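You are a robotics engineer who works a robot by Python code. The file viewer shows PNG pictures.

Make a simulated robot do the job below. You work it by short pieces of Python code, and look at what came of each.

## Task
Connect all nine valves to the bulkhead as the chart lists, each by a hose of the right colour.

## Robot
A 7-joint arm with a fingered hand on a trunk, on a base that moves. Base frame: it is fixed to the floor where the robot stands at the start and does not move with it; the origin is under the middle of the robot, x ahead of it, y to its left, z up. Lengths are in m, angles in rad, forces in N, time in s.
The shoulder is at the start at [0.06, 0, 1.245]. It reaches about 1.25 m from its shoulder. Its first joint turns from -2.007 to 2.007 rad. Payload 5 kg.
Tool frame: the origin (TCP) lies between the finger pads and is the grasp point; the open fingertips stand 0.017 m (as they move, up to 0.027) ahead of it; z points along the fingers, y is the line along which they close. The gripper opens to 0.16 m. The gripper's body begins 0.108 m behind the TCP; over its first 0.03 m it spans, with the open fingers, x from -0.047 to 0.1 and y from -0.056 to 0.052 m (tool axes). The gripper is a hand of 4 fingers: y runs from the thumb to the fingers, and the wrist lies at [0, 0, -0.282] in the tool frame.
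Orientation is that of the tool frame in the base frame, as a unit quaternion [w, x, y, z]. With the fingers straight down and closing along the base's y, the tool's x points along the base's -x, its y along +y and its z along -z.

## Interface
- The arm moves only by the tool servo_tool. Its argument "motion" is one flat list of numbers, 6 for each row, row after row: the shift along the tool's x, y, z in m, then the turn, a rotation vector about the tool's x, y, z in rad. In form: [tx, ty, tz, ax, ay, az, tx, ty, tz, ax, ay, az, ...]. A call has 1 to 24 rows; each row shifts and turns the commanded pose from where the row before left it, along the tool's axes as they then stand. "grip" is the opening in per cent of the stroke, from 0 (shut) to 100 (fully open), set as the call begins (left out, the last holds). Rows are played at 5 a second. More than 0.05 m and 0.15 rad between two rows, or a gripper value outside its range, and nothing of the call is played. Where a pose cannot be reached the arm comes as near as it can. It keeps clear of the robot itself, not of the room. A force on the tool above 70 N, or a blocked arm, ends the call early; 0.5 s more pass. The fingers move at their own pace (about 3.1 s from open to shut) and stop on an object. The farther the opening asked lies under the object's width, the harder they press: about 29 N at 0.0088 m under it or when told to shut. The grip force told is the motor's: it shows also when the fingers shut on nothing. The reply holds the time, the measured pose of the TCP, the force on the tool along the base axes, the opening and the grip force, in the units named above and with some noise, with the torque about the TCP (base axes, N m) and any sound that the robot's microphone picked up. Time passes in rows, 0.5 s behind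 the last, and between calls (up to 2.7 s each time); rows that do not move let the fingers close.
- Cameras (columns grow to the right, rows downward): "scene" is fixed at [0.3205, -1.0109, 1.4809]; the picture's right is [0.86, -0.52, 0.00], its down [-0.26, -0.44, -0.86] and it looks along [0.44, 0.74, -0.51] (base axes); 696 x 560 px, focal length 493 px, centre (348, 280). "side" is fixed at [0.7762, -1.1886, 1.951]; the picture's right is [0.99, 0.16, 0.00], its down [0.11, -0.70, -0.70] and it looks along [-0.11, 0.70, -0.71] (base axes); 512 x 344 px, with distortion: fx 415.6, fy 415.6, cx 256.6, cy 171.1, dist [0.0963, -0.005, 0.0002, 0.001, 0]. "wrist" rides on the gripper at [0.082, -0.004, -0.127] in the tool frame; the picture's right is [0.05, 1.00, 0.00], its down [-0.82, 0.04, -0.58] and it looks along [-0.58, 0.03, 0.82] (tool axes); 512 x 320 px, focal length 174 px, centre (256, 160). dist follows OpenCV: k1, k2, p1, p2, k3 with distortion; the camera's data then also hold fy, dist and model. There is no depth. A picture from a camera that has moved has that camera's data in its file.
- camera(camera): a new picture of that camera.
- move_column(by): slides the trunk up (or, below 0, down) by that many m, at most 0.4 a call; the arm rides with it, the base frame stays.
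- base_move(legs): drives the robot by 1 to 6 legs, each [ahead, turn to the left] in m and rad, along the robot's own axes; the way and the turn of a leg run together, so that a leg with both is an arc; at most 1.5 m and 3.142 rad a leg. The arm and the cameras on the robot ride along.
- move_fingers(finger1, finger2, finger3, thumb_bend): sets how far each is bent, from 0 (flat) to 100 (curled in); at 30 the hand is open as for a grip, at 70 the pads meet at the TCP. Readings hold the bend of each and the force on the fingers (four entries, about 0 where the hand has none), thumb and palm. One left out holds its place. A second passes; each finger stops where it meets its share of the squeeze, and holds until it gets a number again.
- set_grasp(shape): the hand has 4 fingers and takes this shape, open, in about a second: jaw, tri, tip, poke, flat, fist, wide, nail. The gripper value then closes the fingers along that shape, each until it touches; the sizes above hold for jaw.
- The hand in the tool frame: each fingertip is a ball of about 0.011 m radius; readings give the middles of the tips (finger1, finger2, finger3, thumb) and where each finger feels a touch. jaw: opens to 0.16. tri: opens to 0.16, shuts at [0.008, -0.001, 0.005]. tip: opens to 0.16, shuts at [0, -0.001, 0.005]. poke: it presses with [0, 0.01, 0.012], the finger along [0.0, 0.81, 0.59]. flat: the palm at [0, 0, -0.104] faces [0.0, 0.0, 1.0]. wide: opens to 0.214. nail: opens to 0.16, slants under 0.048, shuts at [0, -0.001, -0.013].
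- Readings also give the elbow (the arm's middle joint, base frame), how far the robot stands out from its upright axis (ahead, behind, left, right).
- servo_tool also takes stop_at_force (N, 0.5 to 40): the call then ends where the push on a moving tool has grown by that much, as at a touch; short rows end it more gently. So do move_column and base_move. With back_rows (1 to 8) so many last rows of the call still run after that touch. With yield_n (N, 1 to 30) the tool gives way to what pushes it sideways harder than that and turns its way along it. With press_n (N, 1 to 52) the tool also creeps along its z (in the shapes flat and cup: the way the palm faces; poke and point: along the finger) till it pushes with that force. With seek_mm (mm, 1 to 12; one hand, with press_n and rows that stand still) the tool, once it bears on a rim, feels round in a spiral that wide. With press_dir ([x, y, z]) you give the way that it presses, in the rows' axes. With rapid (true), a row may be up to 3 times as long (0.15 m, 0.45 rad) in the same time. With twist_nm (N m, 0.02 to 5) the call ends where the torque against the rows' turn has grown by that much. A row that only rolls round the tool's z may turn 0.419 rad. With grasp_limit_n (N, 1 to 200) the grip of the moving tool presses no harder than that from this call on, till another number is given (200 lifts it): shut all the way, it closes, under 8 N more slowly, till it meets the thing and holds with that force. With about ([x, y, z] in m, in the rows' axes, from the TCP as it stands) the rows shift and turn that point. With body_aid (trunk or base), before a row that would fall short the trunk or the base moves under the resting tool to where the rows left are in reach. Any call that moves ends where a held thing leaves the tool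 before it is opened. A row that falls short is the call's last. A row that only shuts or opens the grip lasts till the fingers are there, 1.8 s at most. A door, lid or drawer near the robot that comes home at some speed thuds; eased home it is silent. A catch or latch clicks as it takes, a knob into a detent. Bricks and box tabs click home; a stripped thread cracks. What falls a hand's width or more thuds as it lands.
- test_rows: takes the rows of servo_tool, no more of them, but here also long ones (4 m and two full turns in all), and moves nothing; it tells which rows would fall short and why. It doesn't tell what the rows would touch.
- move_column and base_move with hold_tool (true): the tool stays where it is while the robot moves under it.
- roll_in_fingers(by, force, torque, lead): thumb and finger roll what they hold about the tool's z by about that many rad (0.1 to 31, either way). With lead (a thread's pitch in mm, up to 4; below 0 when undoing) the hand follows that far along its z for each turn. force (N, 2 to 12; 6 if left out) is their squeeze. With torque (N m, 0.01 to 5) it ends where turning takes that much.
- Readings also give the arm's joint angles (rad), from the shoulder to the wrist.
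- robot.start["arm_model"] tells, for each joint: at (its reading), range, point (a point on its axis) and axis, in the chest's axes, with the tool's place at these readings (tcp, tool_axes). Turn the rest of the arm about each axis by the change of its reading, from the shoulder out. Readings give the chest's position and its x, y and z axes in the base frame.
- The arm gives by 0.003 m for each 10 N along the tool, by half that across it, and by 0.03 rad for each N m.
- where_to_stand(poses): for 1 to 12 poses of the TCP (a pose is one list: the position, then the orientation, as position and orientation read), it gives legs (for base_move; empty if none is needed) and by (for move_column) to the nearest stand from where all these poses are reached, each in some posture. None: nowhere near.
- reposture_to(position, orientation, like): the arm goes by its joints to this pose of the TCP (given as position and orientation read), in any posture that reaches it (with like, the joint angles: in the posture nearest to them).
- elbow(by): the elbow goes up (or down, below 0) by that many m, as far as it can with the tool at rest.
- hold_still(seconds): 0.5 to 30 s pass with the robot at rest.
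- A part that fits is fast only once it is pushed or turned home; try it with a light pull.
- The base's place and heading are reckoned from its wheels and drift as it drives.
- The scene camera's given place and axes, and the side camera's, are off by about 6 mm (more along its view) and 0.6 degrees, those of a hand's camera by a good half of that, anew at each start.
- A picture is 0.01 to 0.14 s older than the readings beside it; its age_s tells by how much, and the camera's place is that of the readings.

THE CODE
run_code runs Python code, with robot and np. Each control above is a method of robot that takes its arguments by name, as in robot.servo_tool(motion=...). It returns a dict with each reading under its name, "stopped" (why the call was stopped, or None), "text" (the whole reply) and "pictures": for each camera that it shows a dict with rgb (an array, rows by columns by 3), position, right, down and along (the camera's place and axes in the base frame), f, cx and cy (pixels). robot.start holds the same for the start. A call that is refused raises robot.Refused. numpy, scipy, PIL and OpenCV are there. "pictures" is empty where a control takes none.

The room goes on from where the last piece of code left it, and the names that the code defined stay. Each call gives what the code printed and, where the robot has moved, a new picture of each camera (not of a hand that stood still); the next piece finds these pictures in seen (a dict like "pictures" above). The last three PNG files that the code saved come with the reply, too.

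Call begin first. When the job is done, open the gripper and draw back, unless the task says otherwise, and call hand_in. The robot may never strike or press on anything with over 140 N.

Request:
begin()

```text
The code runs in /workdir/runs/start0.
t: 0.0
position: [0.3562, -0.5306, 1.1808]
orientation: [0.0, 0.0, 1.0, 0.001]
ft_force: [0.4, 0.3, 0.5]
moment: [0.01, 0.02, 0.01]
gripper_width: 0.1602
grasp_force: 0.0
shape: jaw
bend: [30.0, 30.0, 30.0, 30.0]
finger forces: [0.0, 0.0, 0.0, 0.1, 0.0, 0.0]
fingertips: [[0.03, 0.0902, 0.0061], [-0.0003, 0.0901, 0.0069], [-0.03, 0.0899, 0.0068], [0.0007, -0.0915, 0.004]]
joint angles: [1.55, 0.403, 0.609, 1.857, -0.278, 0.967, -2.389]
elbow: [0.0888, -0.2275, 1.6896]
trunk travel left (down, up): [-0.6, 0.39]
robot x, y, heading: [-0.0006, -0.0038, -0.002]
stands out: [0.423, 0.31, 0.35, 0.639]
chest position: [0.0008, -0.0012, 1.2442]
chest axes: [[1.0, 0.0, 0.0], [0.0, 1.0, 0.0001], [0.0, -0.0001, 1.0]]
at 0 s; pictures: scene, wrist, side
```

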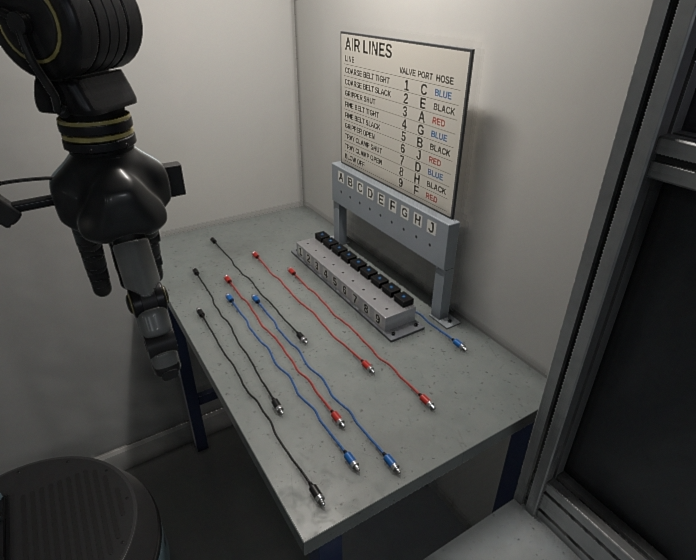

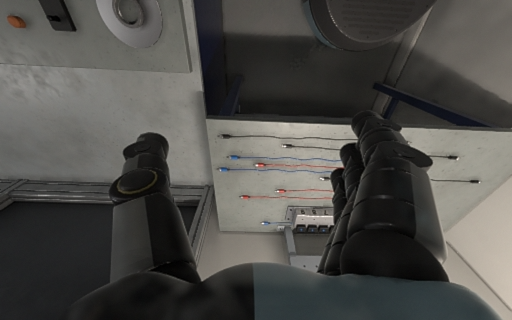

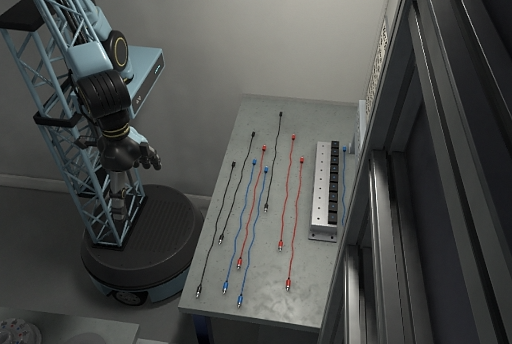

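```python
import numpy as np, cv2
from PIL import Image
print(robot.start.keys())
print(robot.start['text'])
print(robot.start['arm_model'])
P=robot.start['pictures']
for k,v in P.items():
    print(k,{a:b for a,b in v.items() if a!='rgb'}, v['rgb'].shape)
def crop(img,x0,y0,x1,y1,s,name):
    im=Image.fromarray(img[y0:y1,x0:x1]).resize((int((x1-x0)*s),int((y1-y0)*s)),Image.LANCZOS)
    im.save(name)
crop(P['scene']['rgb'],320,20,490,260,5,'a.png')
crop(P['scene']['rgb'],170,200,490,520,3.5,'b.png')
crop(P['side']['rgb'],170,90,380,330,4.5,'c.png')
```

```text
dict_keys(['stopped', 'text', 't', 'position', 'orientation', 'ft_force', 'moment', 'gripper_width', 'grasp_force', 'shape', 'bend', 'finger forces', 'fingertips', 'joint angles', 'elbow', 'trunk travel left (down, up)', 'robot x, y, heading', 'stands out', 'chest position', 'chest axes', 'pictures', 'arm_model'])
t: 0.0
position: [0.3562, -0.5306, 1.1808]
orientation: [0.0, 0.0, 1.0, 0.001]
ft_force: [0.4, 0.3, 0.5]
moment: [0.01, 0.02, 0.01]
gripper_width: 0.1602
grasp_force: 0.0
shape: jaw
bend: [30.0, 30.0, 30.0, 30.0]
finger forces: [0.0, 0.0, 0.0, 0.1, 0.0, 0.0]
fingertips: [[0.03, 0.0902, 0.0061], [-0.0003, 0.0901, 0.0069], [-0.03, 0.0899, 0.0068], [0.0007, -0.0915, 0.004]]
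joint angles: [1.55, 0.403, 0.609, 1.857, -0.278, 0.967, -2.389]
elbow: [0.0888, -0.2275, 1.6896]
trunk travel left (down, up): [-0.6, 0.39]
robot x, y, heading: [-0.0006, -0.0038, -0.002]
stands out: [0.423, 0.31, 0.35, 0.639]
chest position: [0.0008, -0.0012, 1.2442]
chest axes: [[1.0, 0.0, 0.0], [0.0, 1.0, 0.0001], [0.0, -0.0001, 1.0]]
{'at': [1.54898, 0.403, 0.60895, 1.85616, -0.27681, 0.96709, -2.39005], 'range': [[-1.95477, 1.95477], [-0.31416, 2.70526], [-2.56563, 2.56563], [0.03491, 2.56563], [-2.86234, 2.86234], [-2.00713, 2.00713], [-3.00197, 3.00197]], 'point': [[0.06, 0.0002, -0.0999], [0.06, 0.0002, 0.0001], [0.0612, -0.0585, 0.1378], [0.0896, -0.2275, 0.4454], [0.18, -0.3415, 0.396], [0.3562, -0.53, 0.2181], [0.3561, -0.53, 0.1481]], 'axis': [[0.0, -0.0001, -1.0], [0.9998, 0.0218, 0.0], [0.0085, -0.3919, 0.92], [0.8086, 0.544, 0.2242], [0.5621, -0.6016, -0.5676], [0.7303, 0.6831, -0.0008], [-0.0005, -0.0006, -1.0]], 'slides': [False, False, False, False, False, False, False], 'tcp': [0.356, -0.5302, -0.0636], 'tool_axes': [[-1.0, -0.0005, 0.0005], [-0.0005, 1.0, -0.0006], [-0.0005, -0.0006, -1.0]]}
scene {'position': array([ 0.3205, -1.0109,  1.4809]), 'right': array([ 0.8567, -0.5158,  0.    ]), 'down': array([-0.2644, -0.4391, -0.8587]), 'along': array([ 0.4429,  0.7356, -0.5125]), 'f': 493.2, 'cx': 348.0, 'cy': 280.0, 'age_s': 0.038} (560, 696, 3)
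wrist {'position': array([ 0.2751, -0.5347,  1.3082]), 'right': array([-5.120e-02,  9.986e-01, -3.000e-04]), 'down': array([0.8162, 0.0421, 0.5763]), 'along': array([ 0.5756,  0.0293, -0.8172]), 'f': 173.8, 'cx': 256.0, 'cy': 160.0, 'age_s': 0.037} (320, 512, 3)
side {'position': array([ 0.7762, -1.1886,  1.951 ]), 'right': array([0.9872, 0.1598, 0.    ]), 'down': array([ 0.1135, -0.7009, -0.7041]), 'along': array([-0.1125,  0.6951, -0.7101]), 'f': 415.6, 'cx': 256.6, 'cy': 171.1, 'fy': 415.6, 'dist': array([ 0.0963, -0.005 ,  0.0002,  0.001 ,  0.    ]), 'model': 'radial', 'age_s': 0.018} (344, 512, 3)
at 0 s; pictures: a.png, b.png, c.png
```

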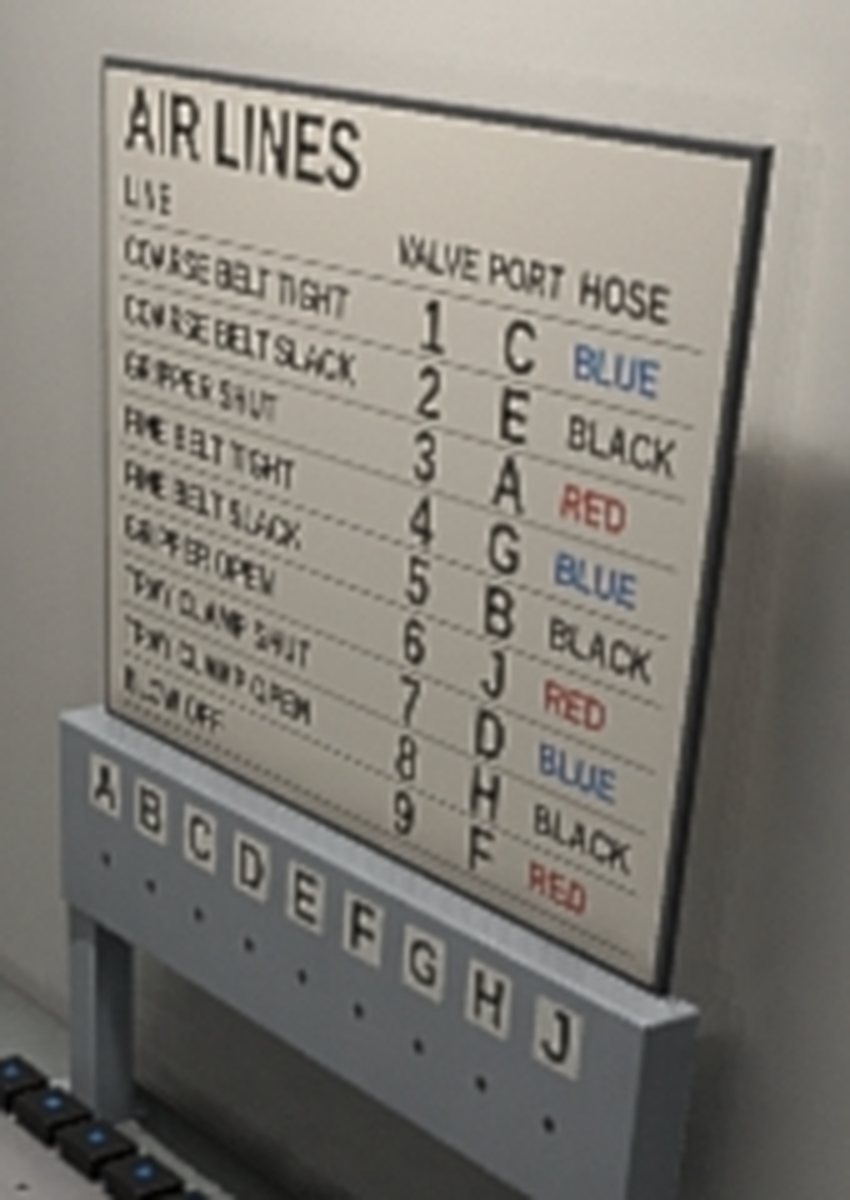

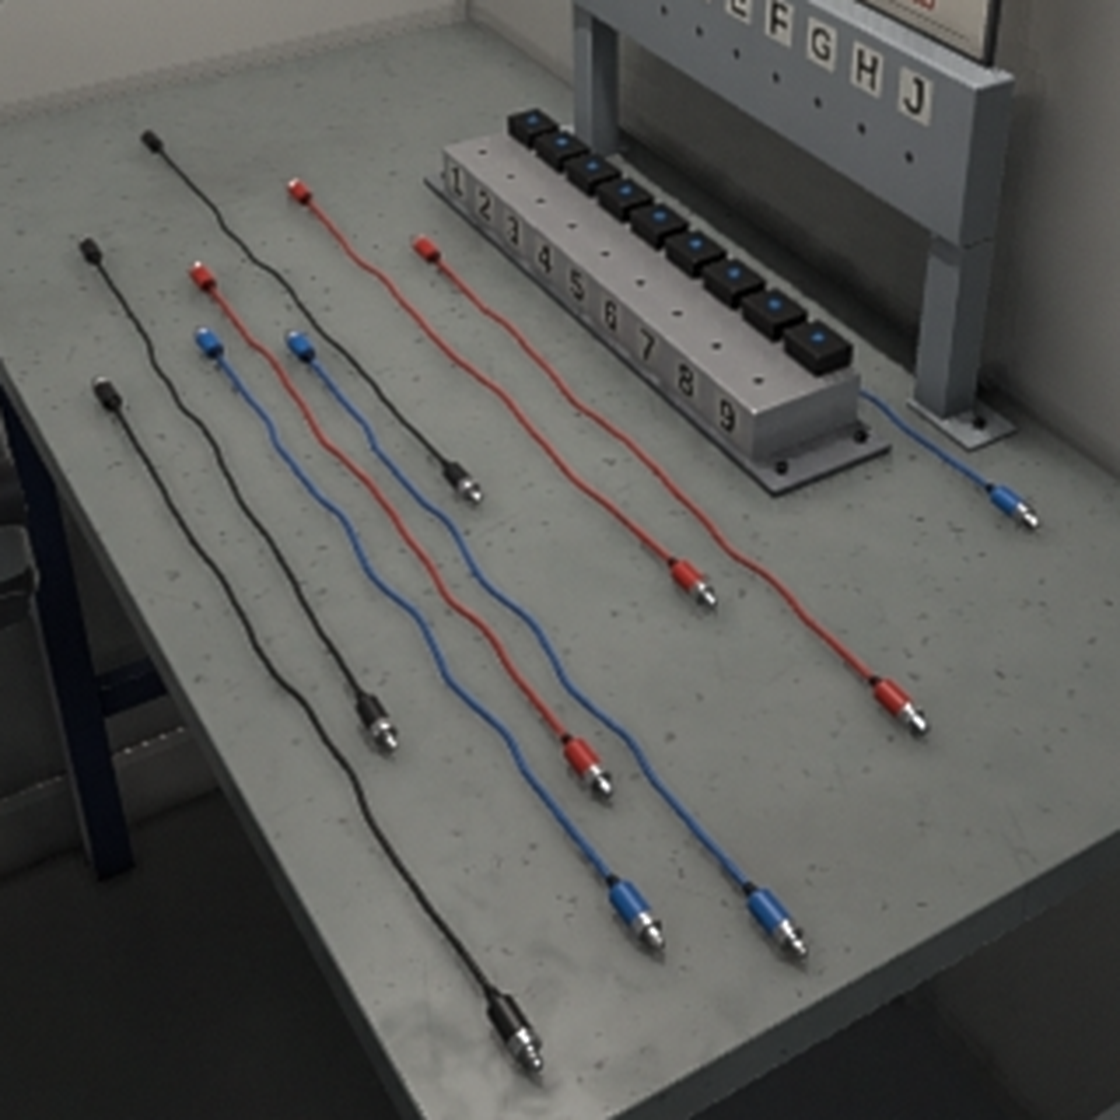

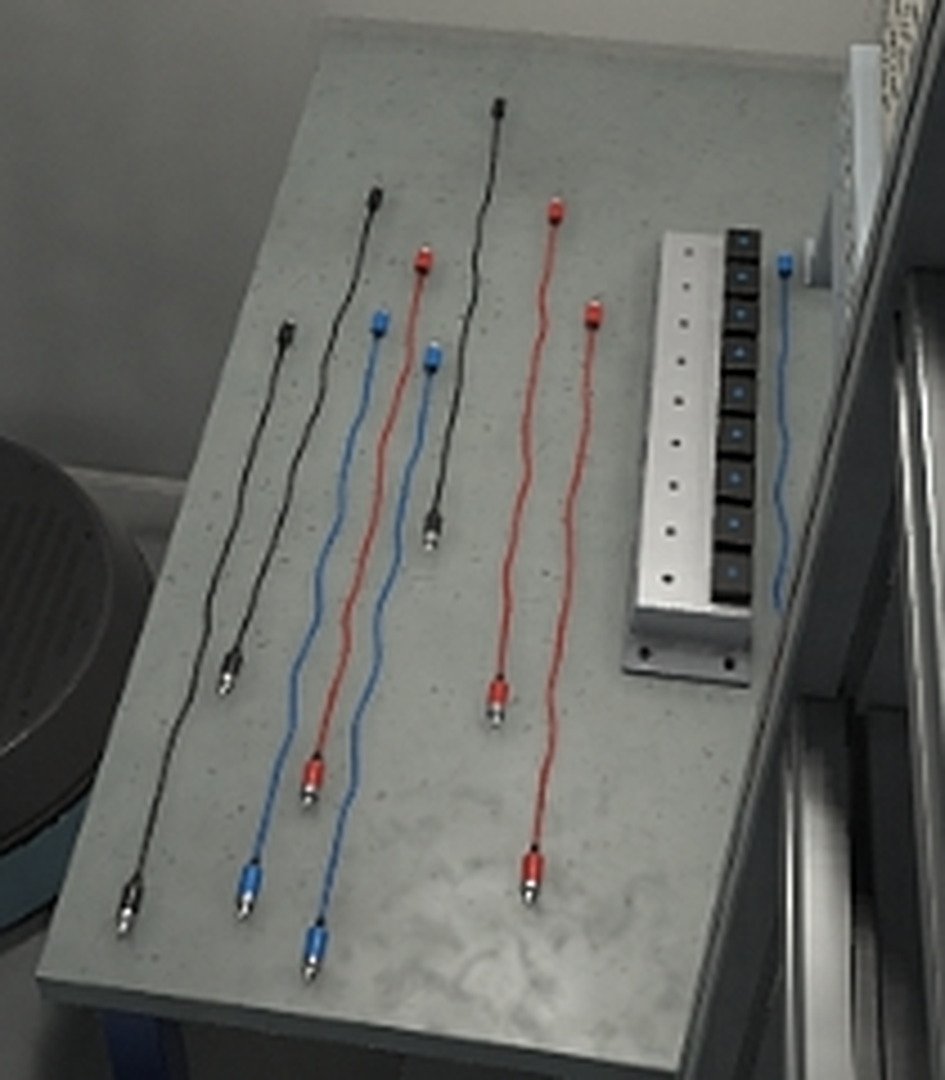

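```python
from scipy.spatial.transform import Rotation as Rot
def ray(c,u,v):
    if 'dist' in c:
        K=np.array([[c['f'],0,c['cx']],[0,c['fy'],c['cy']],[0,0,1]])
        p=cv2.undistortPoints(np.array([[[u,v]]],float),K,np.array(c['dist']))[0,0]
        x,y=p
    else:
        x=(u-c['cx'])/c['f']; y=(v-c['cy'])/c['f']
    d=np.array(c['along'])+x*np.array(c['right'])+y*np.array(c['down'])
    return np.array(c['position']),d/np.linalg.norm(d)
def proj(c,p):
    d=np.array(p)-c['position']
    x,y,z=d@c['right'],d@c['down'],d@c['along']
    x/=z;y/=z
    if 'dist' in c:
        k1,k2,p1,p2,k3=c['dist']; r2=x*x+y*y
        s=1+k1*r2+k2*r2*r2+k3*r2**3
        x,y=x*s+2*p1*x*y+p2*(r2+2*x*x), y*s+p1*(r2+2*y*y)+2*p2*x*y
    return np.array([c['cx']+c['f']*x,c['cy']+c.get('fy',c['f'])*y])
def tri(rays):
    A=np.zeros((3,3));b=np.zeros(3)
    for o,d in rays:
        M=np.eye(3)-np.outer(d,d);A+=M;b+=M@o
    p=np.linalg.solve(A,b)
    return p,[float(np.linalg.norm((np.eye(3)-np.outer(d,d))@(p-o))) for o,d in rays]
def onplane(c,u,v,val,ax=2):
    o,d=ray(c,u,v); return o+d*(val-o[ax])/d[ax]
np.set_printoptions(precision=4,suppress=True,linewidth=150)
S=P['scene'];D=P['side']
sb=lambda x,y:(170+x/3.5-0.5,200+y/3.5-0.5)
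sc=lambda x,y:(170+x/4.5-0.5,90+y/4.5-0.5)
pairs={'k1f':((107,394),(286,335)),'k1n':((507,1015),(131,895)),
'k2f':((91,252),(374,200)),'k2n':((372,711),(231,665)),
'b1f':((209,343),(380,324)),'b1n':((629,900),(249,880)),
'r1f':((203,277),(423,262)),'r1n':((582,757),(313,775)),
'b2f':((300,347),(432,358)),'b2n':((768,908),(316,942)),
'k3f':((152,142),(498,108)),'k3n':((456,474),(433,524)),
'r2f':((299,192),(555,212)),'r2n':((687,577),(498,694)),
'r3f':((427,250),(593,315)),'r3n':((892,696),(532,868)),
'v1':((483,152),(689,252)),'v5':((605,254),(678,401)),'v9':((758,380),(668,579)),
'blockcorner':((752,413),(636,604)),'plate':((775,492),(622,668)),'btn9':((818,338),(733,572)),'btn1':((533,120),(743,241))}
for k,(a,b) in pairs.items():
    p,e=tri([ray(S,*sb(*a)),ray(D,*sc(*b))]); print(k,p,np.round(e,4))
```

```text
k1f [ 0.5056 -0.0937  0.8669] [0.0088 0.0088]
k1n [ 0.5128 -0.6078  0.8624] [0.0075 0.0075]
k2f [0.5488 0.0905 0.8655] [0.0085 0.0085]
k2n [ 0.5354 -0.4257  0.8647] [0.0082 0.0082]
b1f [ 0.5806 -0.065   0.8638] [0.0086 0.0086]
b1n [ 0.5847 -0.5854  0.8626] [0.0081 0.0081]
r1f [0.605  0.0156 0.8655] [0.0086 0.0086]
r1n [ 0.6097 -0.5016  0.8606] [0.0083 0.0083]
b2f [ 0.6301 -0.0973  0.8624] [0.008 0.008]
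b2n [ 0.6352 -0.6185  0.8597] [0.0083 0.0083]
k3f [0.6423 0.2448 0.8635] [0.0085 0.0085]
k3n [ 0.657  -0.2719  0.8613] [0.0084 0.0084]
r2f [0.7112 0.1042 0.8626] [0.009 0.009]
r2n [ 0.725  -0.4151  0.8579] [0.0081 0.0081]
r3f [ 0.7569 -0.0227  0.861 ] [0.0083 0.0083]
r3n [ 0.7633 -0.5444  0.858 ] [0.0087 0.0087]
v1 [0.8304 0.0289 0.8979] [0.0089 0.0089]
v5 [ 0.8316 -0.1475  0.897 ] [0.0082 0.0082]
v9 [ 0.8343 -0.3234  0.8954] [0.0085 0.0085]
blockcorner [ 0.8134 -0.3477  0.8934] [0.0086 0.0086]
plate [ 0.8091 -0.3789  0.8582] [0.0082 0.0082]
btn9 [ 0.8784 -0.3221  0.9103] [0.0081 0.0081]
btn1 [0.8737 0.0309 0.9134] [0.008 0.008]
at 0 s; pictures: none, as the robot has not moved
```

```python
def short(r,keys=('t','stopped','position','orientation','ft_force','moment','gripper_width','grasp_force','bend','finger forces','fingertips')):
    print({k:r.get(k) for k in keys})
def still(n=1,**kw):
    return robot.servo_tool(motion=[0]*6*n,**kw)
for sh in ['tri','nail','tip']:
    r=robot.set_grasp(shape=sh); print(sh); print(r['gripper_width'],r['bend'],r['fingertips'])
    for g in (30,15,8):
        r=still(8,grip=g); print(g,r['gripper_width'],r['bend'],r['fingertips'])
print(r['text'])
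print(r['pictures'].keys())
```

```text
tri
0.1602 [30.0, 30.0, 3.0, 29.0] [[0.03, 0.0902, 0.0061], [-0.0003, 0.0901, 0.0069], [-0.0302, 0.1217, -0.0131], [-0.0003, -0.0935, 0.0041]]
30 0.0473 [58.0, 58.0, 2.0, 58.0] [[0.0301, 0.0338, 0.0065], [0.0002, 0.0341, 0.0061], [-0.0309, 0.1237, -0.0146], [0.0003, -0.0367, 0.0044]]
15 0.0239 [64.0, 64.0, 1.0, 64.0] [[0.0304, 0.0221, 0.0064], [0.0007, 0.022, 0.0065], [-0.0304, 0.1252, -0.014], [0.0002, -0.0246, 0.0039]]
8 0.0126 [67.0, 67.0, 1.0, 67.0] [[0.0301, 0.0173, 0.0074], [0.0007, 0.0169, 0.0075], [-0.0304, 0.1252, -0.014], [0.0, -0.0186, 0.0044]]
nail
0.1597 [5.0, 31.0, 1.0, 31.0] [[0.0298, 0.1196, -0.011], [-0.0004, 0.0891, 0.0067], [-0.0304, 0.1252, -0.014], [0.0, -0.0875, 0.0063]]
30 0.0479 [3.0, 62.0, 1.0, 45.0] [[0.0304, 0.1213, -0.0115], [-0.0007, 0.0341, -0.0107], [-0.0304, 0.1252, -0.014], [0.0006, -0.0361, -0.014]]
15 0.0242 [3.0, 70.0, 1.0, 54.0] [[0.0297, 0.1229, -0.0137], [0.0001, 0.023, -0.0117], [-0.0304, 0.1252, -0.014], [-0.0002, -0.0255, -0.0146]]
8 0.0124 [2.0, 72.0, 1.0, 58.0] [[0.0298, 0.1241, -0.0153], [0.0002, 0.017, -0.0114], [-0.0304, 0.1252, -0.014], [0.0007, -0.0189, -0.0141]]
tip
0.1597 [2.0, 30.0, 1.0, 32.0] [[0.0298, 0.1241, -0.0153], [-0.0006, 0.0896, 0.0071], [-0.0304, 0.1252, -0.014], [0.0, -0.0892, 0.0068]]
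30 0.0487 [2.0, 58.0, 2.0, 58.0] [[0.0306, 0.125, -0.0142], [-0.0001, 0.0338, 0.0057], [-0.0294, 0.1242, -0.0151], [-0.0005, -0.0367, 0.0034]]
15 0.0247 [3.0, 64.0, 2.0, 64.0] [[0.0301, 0.1223, -0.0119], [-0.0006, 0.0214, 0.0061], [-0.0299, 0.124, -0.0143], [-0.0003, -0.0241, 0.0039]]
8 0.0121 [1.0, 67.0, 2.0, 67.0] [[0.0305, 0.1251, -0.0143], [0.0002, 0.0175, 0.0063], [-0.0299, 0.124, -0.0143], [0.0005, -0.0185, 0.0039]]
t: 29.4
position: [0.3562, -0.5307, 1.1808]
orientation: [0.0, 0.0, 1.0, 0.001]
ft_force: [0.4, 0.3, 0.2]
mean force: [0.09, 0.12, -0.05]
moment: [-0.01, 0.03, 0.04]
gripper_width: 0.0121
grasp_force: 0.1
shape: tip
bend: [1.0, 67.0, 2.0, 67.0]
finger forces: [0.1, 0.0, 0.0, 0.0, 0.0, 0.0]
fingertips: [[0.0305, 0.1251, -0.0143], [0.0002, 0.0175, 0.0063], [-0.0299, 0.124, -0.0143], [0.0005, -0.0185, 0.0039]]
joint angles: [1.55, 0.403, 0.609, 1.857, -0.278, 0.967, -2.389]
elbow: [0.0888, -0.2275, 1.6896]
joints allow a turn about the tool's z of: [6.283, -0.873]
trunk travel left (down, up): [-0.6, 0.39]
robot x, y, heading: [-0.0006, -0.0038, -0.002]
stands out: [0.423, 0.31, 0.35, 0.605]
chest position: [0.0008, -0.0012, 1.2442]
chest axes: [[1.0, 0.0, 0.0], [0.0, 1.0, 0.0001], [0.0, -0.0001, 1.0]]
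dict_keys([])
at 29 s; pictures: scene, wrist, side
```

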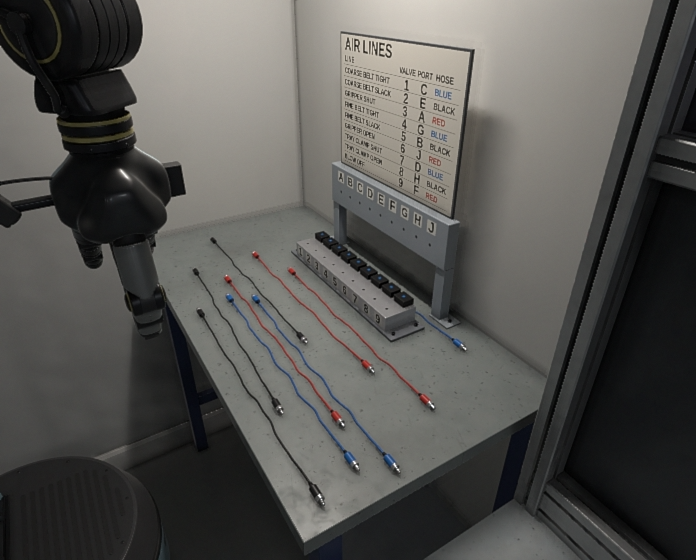

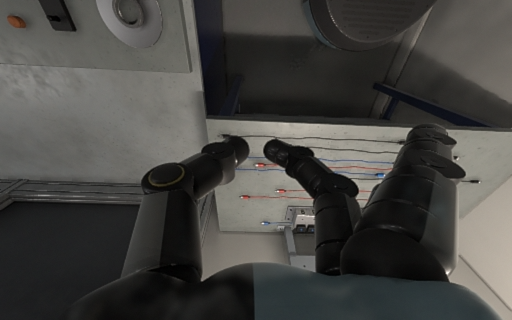

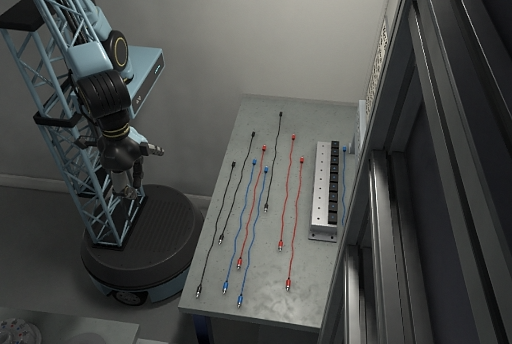

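```python
last=r
def Rq(q): return Rot.from_quat([q[1],q[2],q[3],q[0]]).as_matrix()
def qR(R):
    x,y,z,w=Rot.from_matrix(R).as_quat(); return [float(w),float(x),float(y),float(z)]
def pose(r=None):
    r=r or last
    return np.array(r['position']),Rq(r['orientation'])
def Rz(a): return Rot.from_euler('z',a,degrees=True).as_matrix()
def Ry(a): return Rot.from_euler('y',a,degrees=True).as_matrix()
def Rx(a): return Rot.from_euler('x',a,degrees=True).as_matrix()
def ori(yaw,tilt,roll=0):
    # yaw 0: camera side (tool x) toward +x; tilt: fingers lean toward that side
    R0=np.array([[1,0,0],[0,-1,0],[0,0,-1.]])
    return Rz(yaw)@Rx(roll)@Ry(-tilt)@R0
def rows_between(p0,R0,p1,R1,step=0.04,astep=0.13,nmin=1):
    rv=Rot.from_matrix(R0.T@R1).as_rotvec()
    n=int(max(nmin,np.ceil(np.linalg.norm(p1-p0)/step),np.ceil(np.linalg.norm(rv)/astep)))
    rows=[];R=R0.copy();dR=Rot.from_rotvec(rv/n).as_matrix()
    for i in range(n):
        rows.append(list(R.T@((p1-p0)/n))+list(rv/n)); R=R@dR
    return rows
def flat(rows): return [float(x) for r_ in rows for x in r_]
def call(name,**kw):
    global last
    last=getattr(robot,name)(**kw); return last
def play(rows,**kw):
    for i in range(0,len(rows),24):
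        r=call('servo_tool',motion=flat(rows[i:i+24]),**kw)
        if r['stopped']: print('STOPPED',r['stopped']); break
    return r
def path_rows(wps,step=0.04,astep=0.13,start=None):
    p,R=start or pose(); rows=[]
    for p1,R1 in wps:
        p1=p if p1 is None else np.array(p1,float); R1=R if R1 is None else R1
        rows+=rows_between(p,R,p1,R1,step,astep); p,R=p1,R1
    return rows
def go(p1,R1=None,step=0.04,astep=0.13,**kw):
    return play(path_rows([(p1,R1)],step,astep),**kw)
def gop(wps,step=0.04,astep=0.13,**kw):
    return play(path_rows(wps,step,astep),**kw)
def test(wps):
    rows=path_rows(wps,step=1,astep=1.2)
    return robot.test_rows(motion=flat(rows))['text']
def still(n=1,**kw): return call('servo_tool',motion=[0]*6*n,**kw)
print(ori(0,35))
print(test([((0.5,-0.45,1.15),ori(90,0)),((0.62,-0.42,1.05),ori(0,35))]))
print(test([((0.5,-0.45,1.15),ori(90,0)),((0.62,-0.42,1.05),ori(0,35)),((0.62,-0.5,0.87),ori(-90,40))]))
print(test([((0.5,-0.45,1.15),ori(90,0)),((0.62,0,1.05),ori(90,35)),((0.62,0.1,0.87),ori(90,40)),((0.7,0,1.05),ori(0,40)),((0.83,0,0.93),ori(0,-10))]))
```

```text
[[ 0.8192  0.      0.5736]
 [ 0.     -1.      0.    ]
 [ 0.5736  0.     -0.8192]]
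every row is in reach
fingertips at the last pose, as now bent (base frame): [[0.636, -0.545, 1.08], [0.623, -0.437, 1.045], [0.587, -0.544, 1.045], [0.622, -0.402, 1.047]]
every row is in reach
fingertips at the last pose, as now bent (base frame): [[0.495, -0.514, 0.901], [0.603, -0.504, 0.866], [0.496, -0.468, 0.862], [0.638, -0.503, 0.867]]
every row is in reach
fingertips at the last pose, as now bent (base frame): [[0.862, -0.125, 0.939], [0.828, -0.017, 0.923], [0.802, -0.124, 0.948], [0.829, 0.018, 0.925]]
at 29 s; pictures: scene, wrist, side
```

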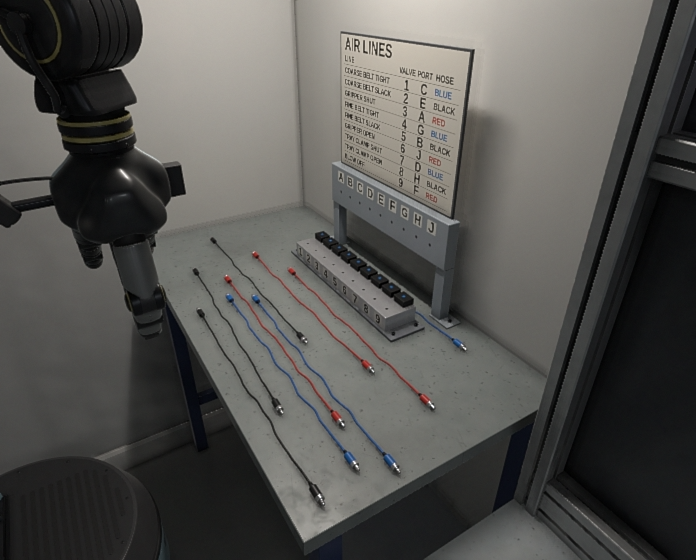

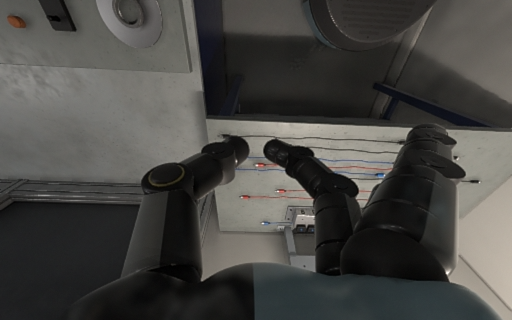

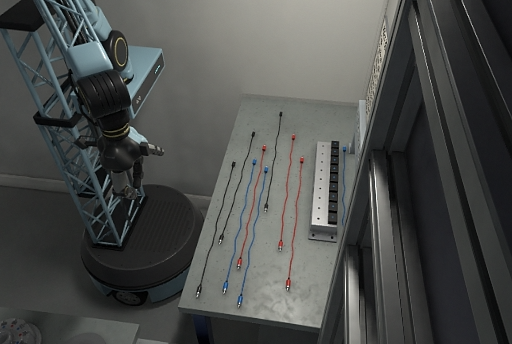

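```python
r=gop([((0.5,-0.45,1.15),ori(90,0)),((0.65,-0.48,0.98),ori(0,35))],grip=40)
r=still(2)
print(r['text'])
views=[]
def snap(cam='wrist'):
    rr=robot.camera(camera=cam); c=rr['pictures'][cam]
    c['tcp']=np.array(rr['position']) if 'position' in rr else None
    c['q']=rr.get('orientation'); c['tips']=rr.get('fingertips')
    return c
def up(c,s,name,box=None):
    img=c['rgb']
    if box is None: box=(0,0,img.shape[1],img.shape[0])
    crop(img,*box,s,name)
c=snap(); print({k:v for k,v in c.items() if k!='rgb'}); views.append(c)
up(c,3,'a.png')
```

```text
t: 36.3
position: [0.6494, -0.4803, 0.98]
orientation: [0.002, 0.954, 0.0, 0.299]
ft_force: [-0.1, 0.1, 0.4]
mean force: [-0.07, -0.13, -0.25]
moment: [0.01, -0.01, -0.01]
gripper_width: 0.0631
grasp_force: 0.0
shape: tip
bend: [1.0, 54.0, 2.0, 54.0]
finger forces: [0.1, 0.0, 0.1, 0.0, 0.1, 0.0]
fingertips: [[0.0305, 0.1251, -0.0143], [0.0, 0.0421, 0.006], [-0.0299, 0.124, -0.0143], [0.0, -0.0446, 0.0035]]
joint angles: [1.204, 0.805, 0.478, 1.859, 0.728, 0.199, -0.047]
elbow: [0.2185, -0.3509, 1.5624]
joints allow a turn about the tool's z of: [3.491, -4.712]
trunk travel left (down, up): [-0.6, 0.39]
robot x, y, heading: [-0.0006, -0.0038, -0.002]
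stands out: [0.684, 0.31, 0.35, 0.62]
chest position: [0.0009, -0.0013, 1.2445]
chest axes: [[1.0, 0.0, -0.0001], [0.0, 1.0, 0.0003], [0.0001, -0.0003, 1.0]]
{'position': array([ 0.6443, -0.4742,  1.1311]), 'right': array([ 0.0419, -0.9986,  0.0337]), 'down': array([-0.9991, -0.0416,  0.0115]), 'along': array([-0.01  , -0.0341, -0.9994]), 'f': 173.8, 'cx': 256.0, 'cy': 160.0, 'age_s': 0.038, 'tcp': None, 'q': None, 'tips': None}
at 36 s; pictures: scene, wrist, side, a.png
```

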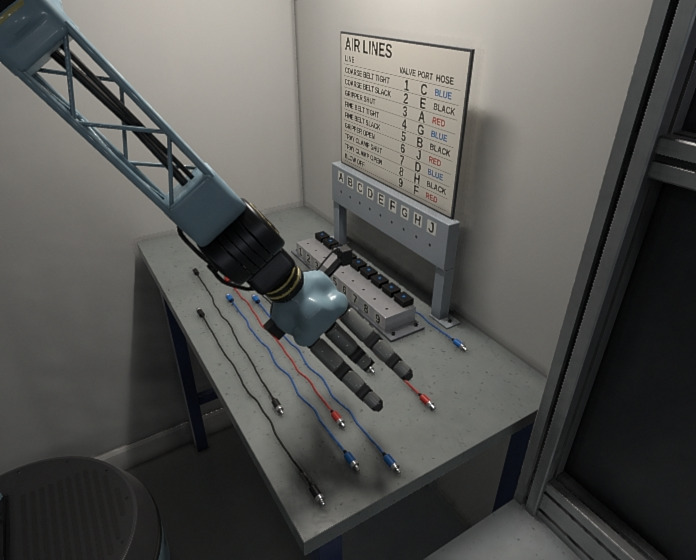

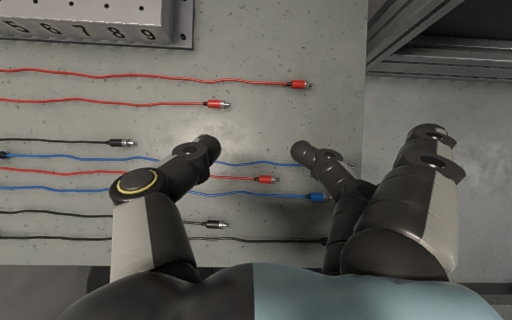

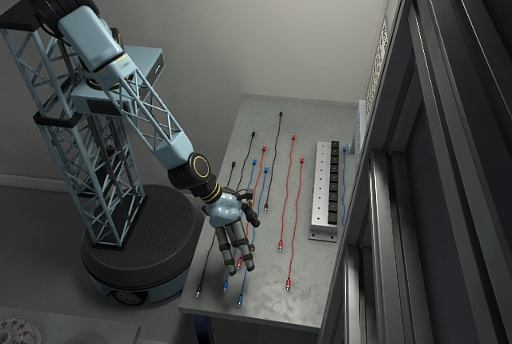

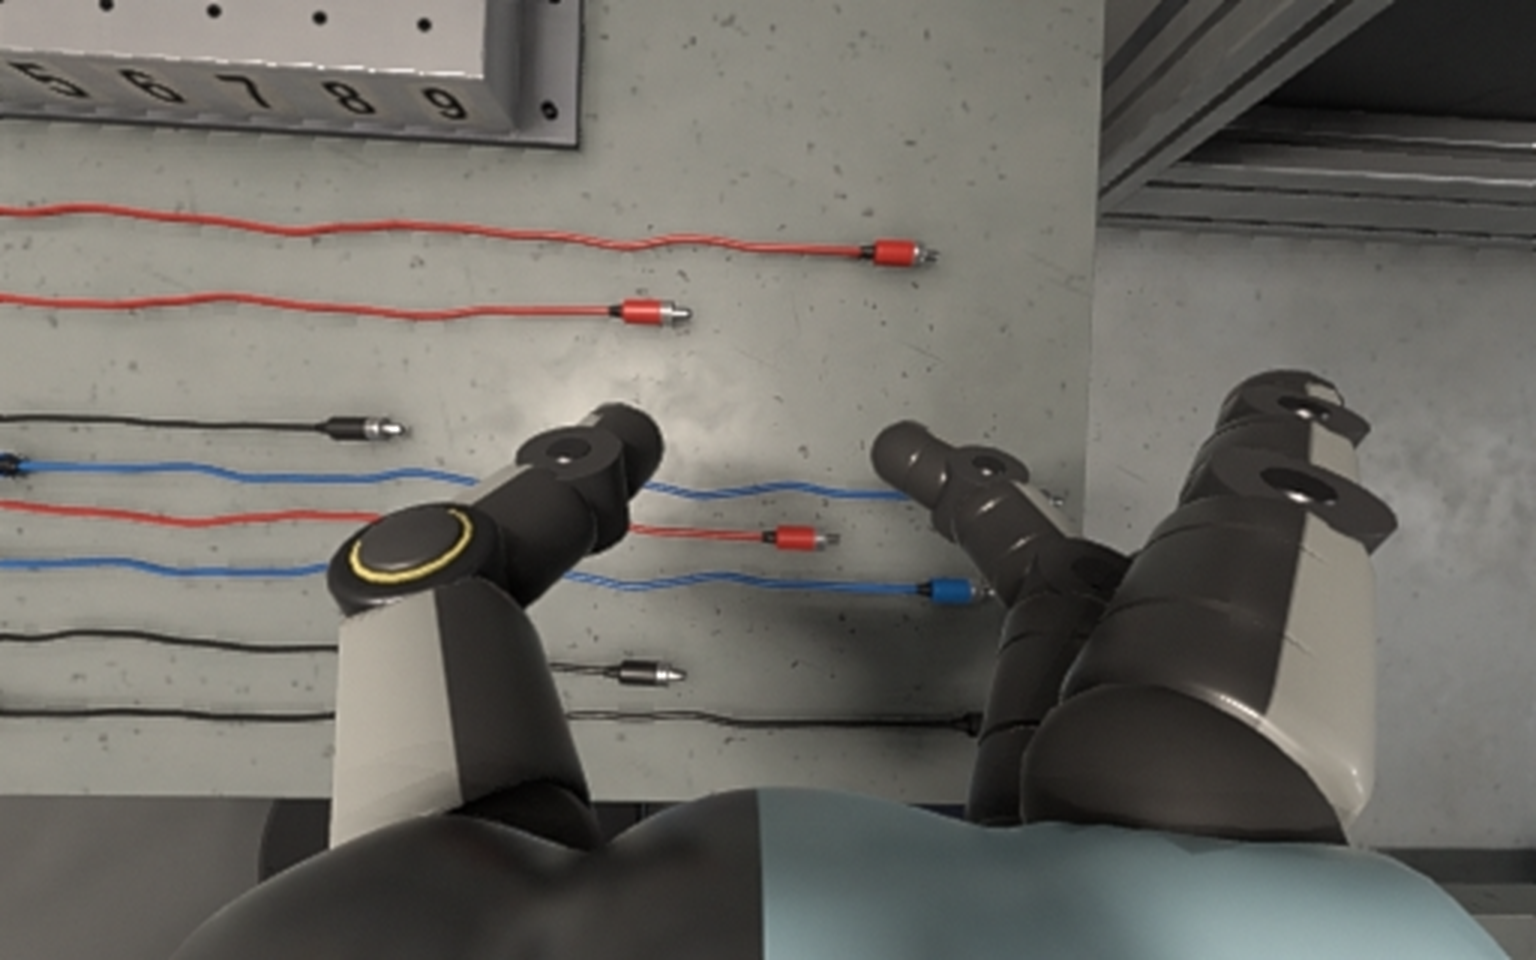

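```python
def snap(cam='wrist'):
    rr=robot.camera(camera=cam); c=rr['pictures'][cam]
    c['tcp'],c['Rt']=pose(); c['tips']=last['fingertips']
    return c
print(onplane(S,429.2,244.4,-0.323,1), onplane(S,320+106/5-.5,20+860/5-.5,0.03,1))
r=go((0.74,-0.28,1.03),ori(0,50)); r=still(2); views.append(snap()); print(r['joint angles'],r['position'])
r=go((0.74,-0.14,1.03),ori(0,50)); r=still(2); views.append(snap()); print(r['joint angles'],r['position'])
r=go((0.74,0.0,1.03),ori(0,50)); r=still(2); views.append(snap()); print(r['joint angles'],r['position'])
up(views[1],3,'a.png');up(views[2],3,'b.png');up(views[3],3,'c.png')
```

```text
[ 0.9284 -0.323   1.0267] [0.9253 0.03   1.0271]
[1.405, 1.072, 1.121, 2.128, 0.599, -0.422, -0.017] [0.7413, -0.2795, 1.0302]
[1.248, 1.114, 1.197, 2.272, 0.599, -0.719, 0.098] [0.7373, -0.1392, 1.0284]
[0.986, 1.141, 1.239, 2.313, 0.66, -0.993, 0.23] [0.741, 0.0005, 1.0304]
at 42 s; pictures: scene, wrist, side, a.png, b.png, c.png
```

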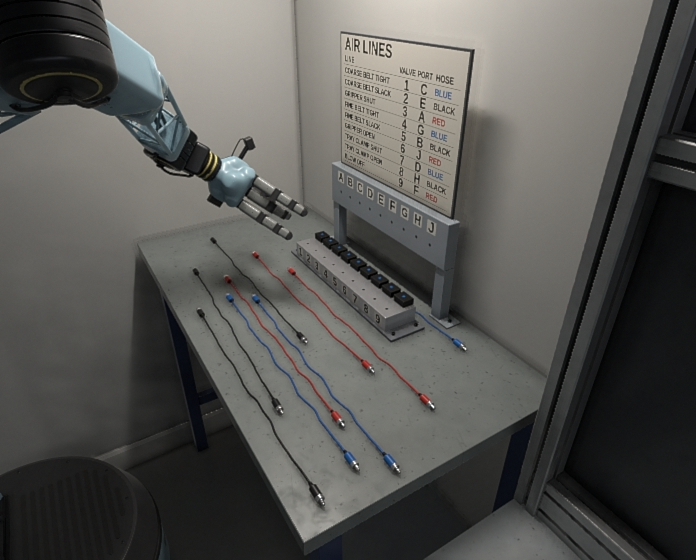

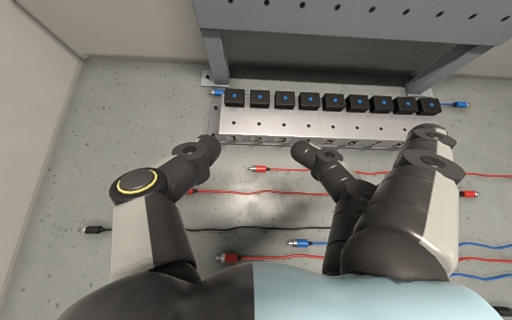

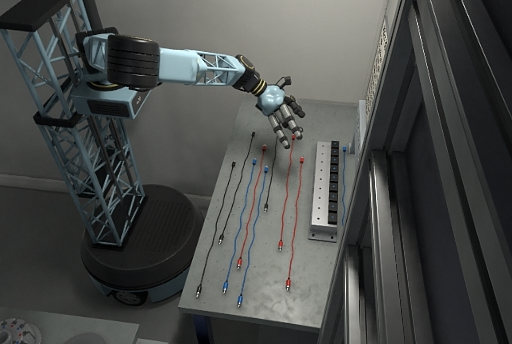

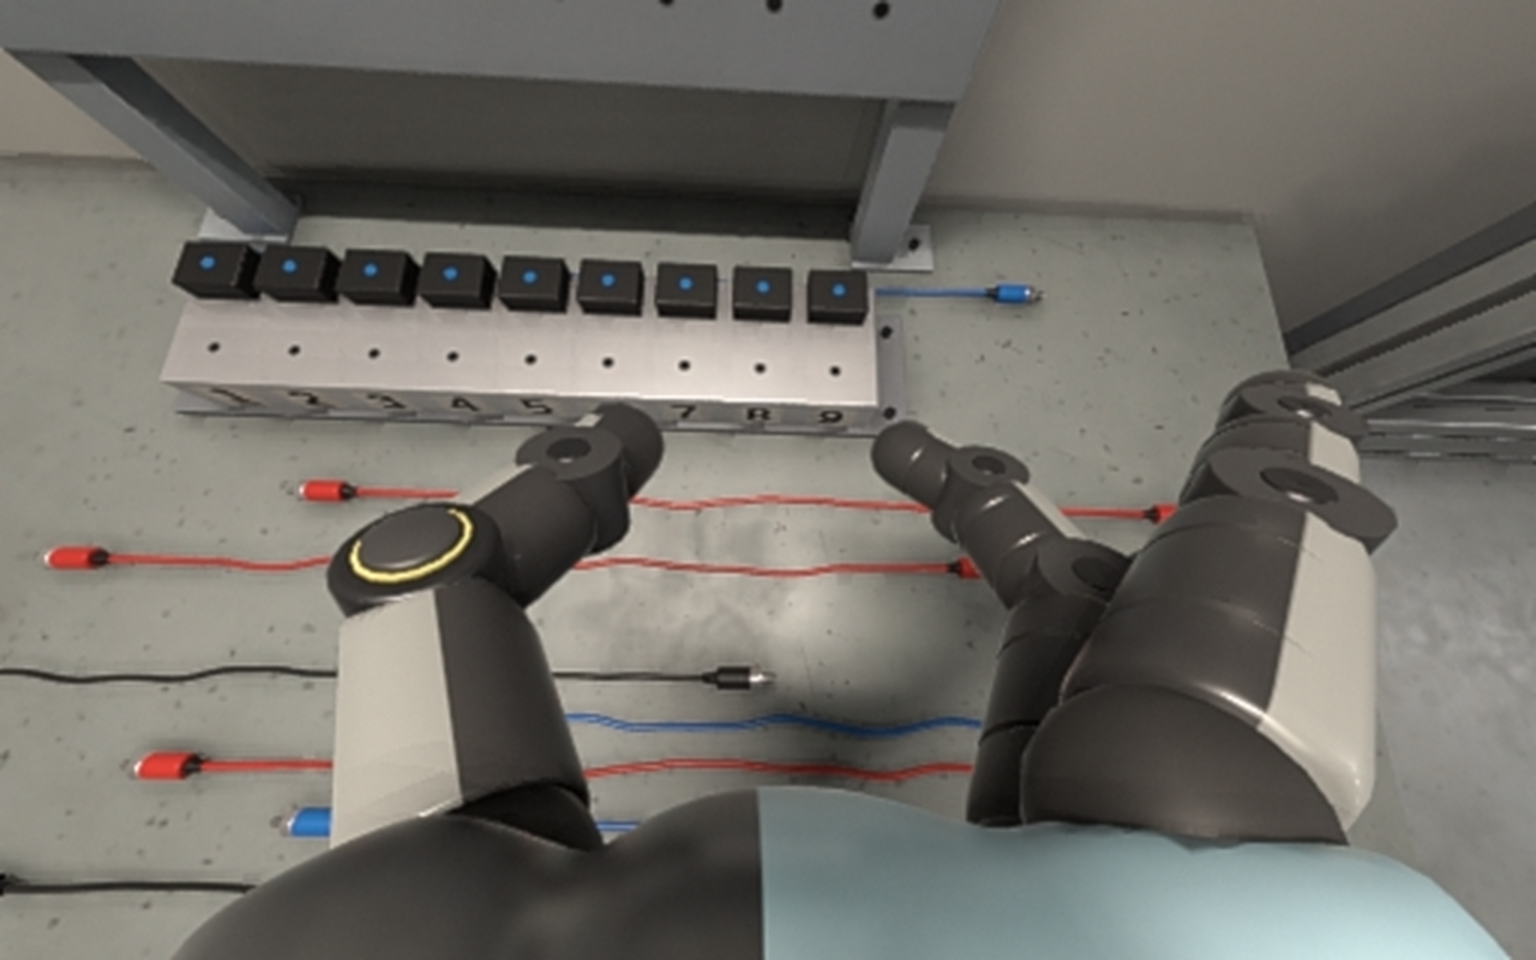

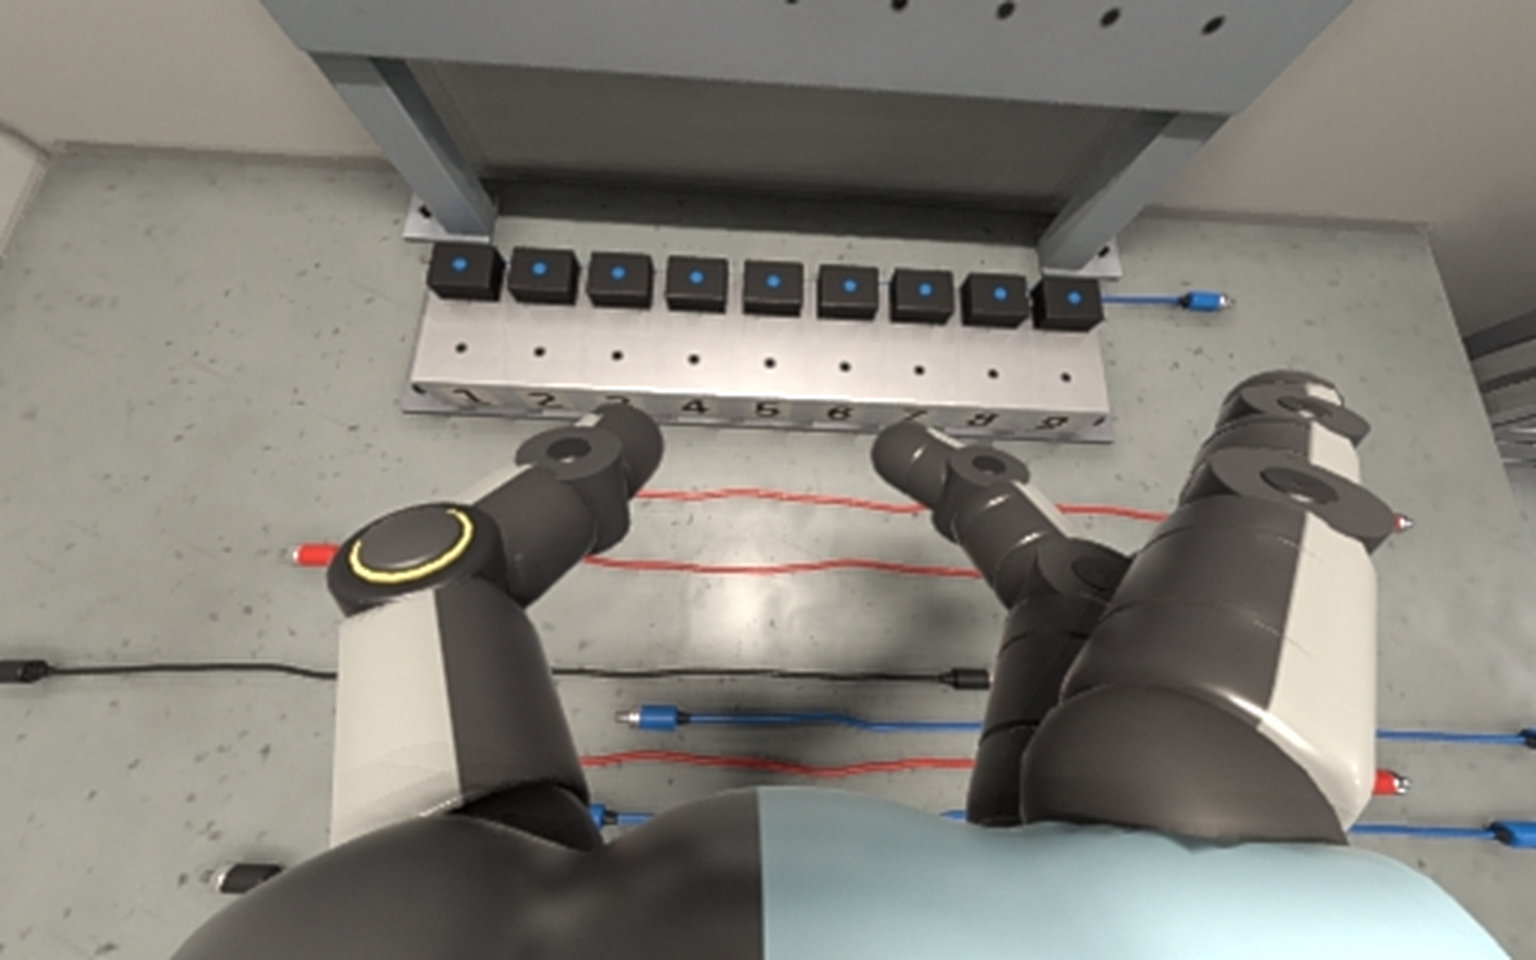

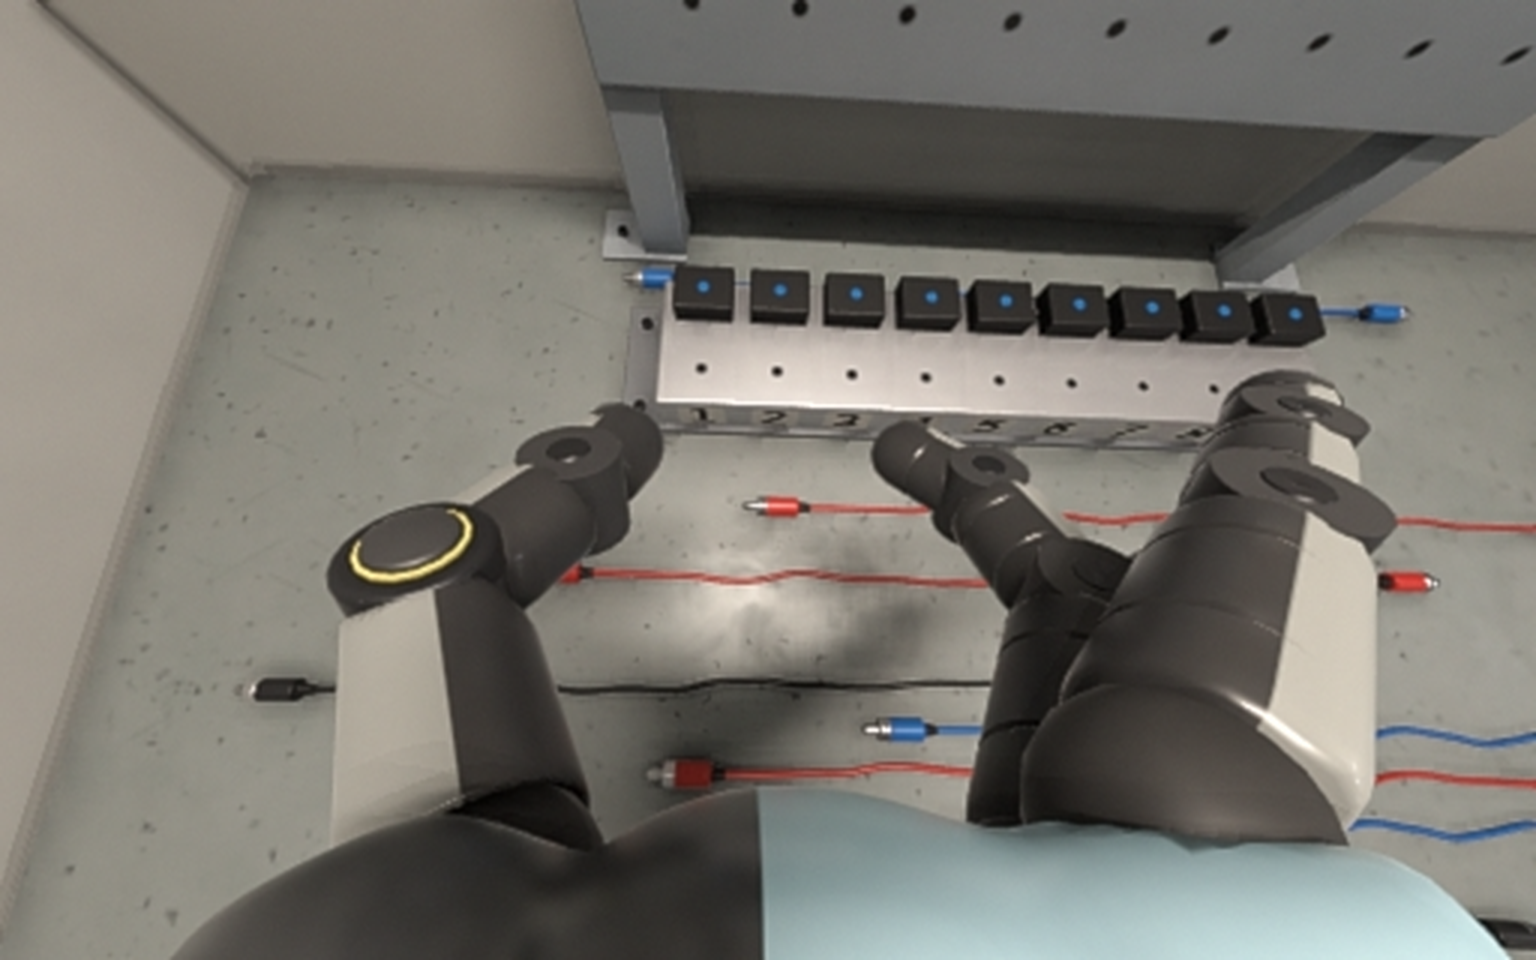

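```python
for p,R in [((0.80,-0.02,1.03),ori(0,70)),((0.80,-0.15,1.03),ori(0,70)),((0.80,-0.28,1.03),ori(0,70)),
            ((0.78,-0.25,0.98),ori(-40,45)),((0.78,-0.05,0.98),ori(-45,35)),((0.78,-0.15,0.96),ori(0,35)),
            ((0.76,-0.25,0.98),ori(40,45)),((0.76,-0.05,0.98),ori(45,35)),((0.74,-0.15,1.02),ori(0,60,25)),((0.74,-0.15,1.05),ori(0,60,-20))]:
    r=go(p,R); r=still(3); views.append(snap()); print(r['joint angles'],r['position'],r['stopped'],r['ft_force'])
def mosaic(imgs,name,cols=3,s=1):
    h,w=imgs[0].shape[:2]; rows=(len(imgs)+cols-1)//cols
    M=np.zeros((rows*h,cols*w,3),np.uint8)
    for i,im in enumerate(imgs): M[(i//cols)*h:(i//cols+1)*h,(i%cols)*w:(i%cols+1)*w]=im
    Image.fromarray(M).resize((int(M.shape[1]*s),int(M.shape[0]*s)),Image.LANCZOS).save(name)
mosaic([v['rgb'] for v in views[4:]],'a.png')
up(views[5],3,'b.png')
```

```text
[1.009, 1.363, 1.159, 2.257, 0.091, -1.121, 0.349] [0.8011, -0.0206, 1.0305] None [-0.2, 0.3, 0.0]
[1.239, 1.333, 1.136, 2.204, -0.01, -0.85, 0.356] [0.7995, -0.1507, 1.0308] None [-0.7, 0.2, -0.7]
[1.412, 1.337, 1.138, 2.068, -0.112, -0.557, 0.372] [0.8019, -0.2807, 1.03] None [0.3, 0.1, -0.6]
[1.016, 1.136, 1.072, 2.025, 0.901, -1.126, 0.431] [0.7795, -0.2495, 0.9797] None [1.0, 1.1, 0.5]
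[0.717, 1.178, 1.169, 1.95, 1.227, -1.33, 0.522] [0.7824, -0.049, 0.9797] None [0.2, -0.2, -0.5]
[1.094, 1.14, 1.105, 2.04, 1.066, -0.649, -0.278] [0.7773, -0.1513, 0.9597] None [-0.3, 0.6, 0.7]
[1.414, 1.414, 1.292, 1.785, 2.155, -0.572, -2.248] [0.7611, -0.2502, 0.9785] None [0.0, -0.7, -0.3]
[1.07, 1.103, 1.101, 1.963, 2.033, -0.386, -1.787] [0.7589, -0.0494, 0.9802] None [-0.2, -0.4, 0.0]
[1.037, 0.864, 0.677, 2.248, 2.552, 0.656, -1.449] [0.7411, -0.1495, 1.0203] None [0.1, -0.2, -0.2]
[-0.531, 0.871, -0.881, 2.347, 2.854, 1.007, -1.215] [0.7389, -0.1508, 1.0498] None [0.1, -0.2, 0.3]
at 67 s; pictures: scene, wrist, side, a.png, b.png
```

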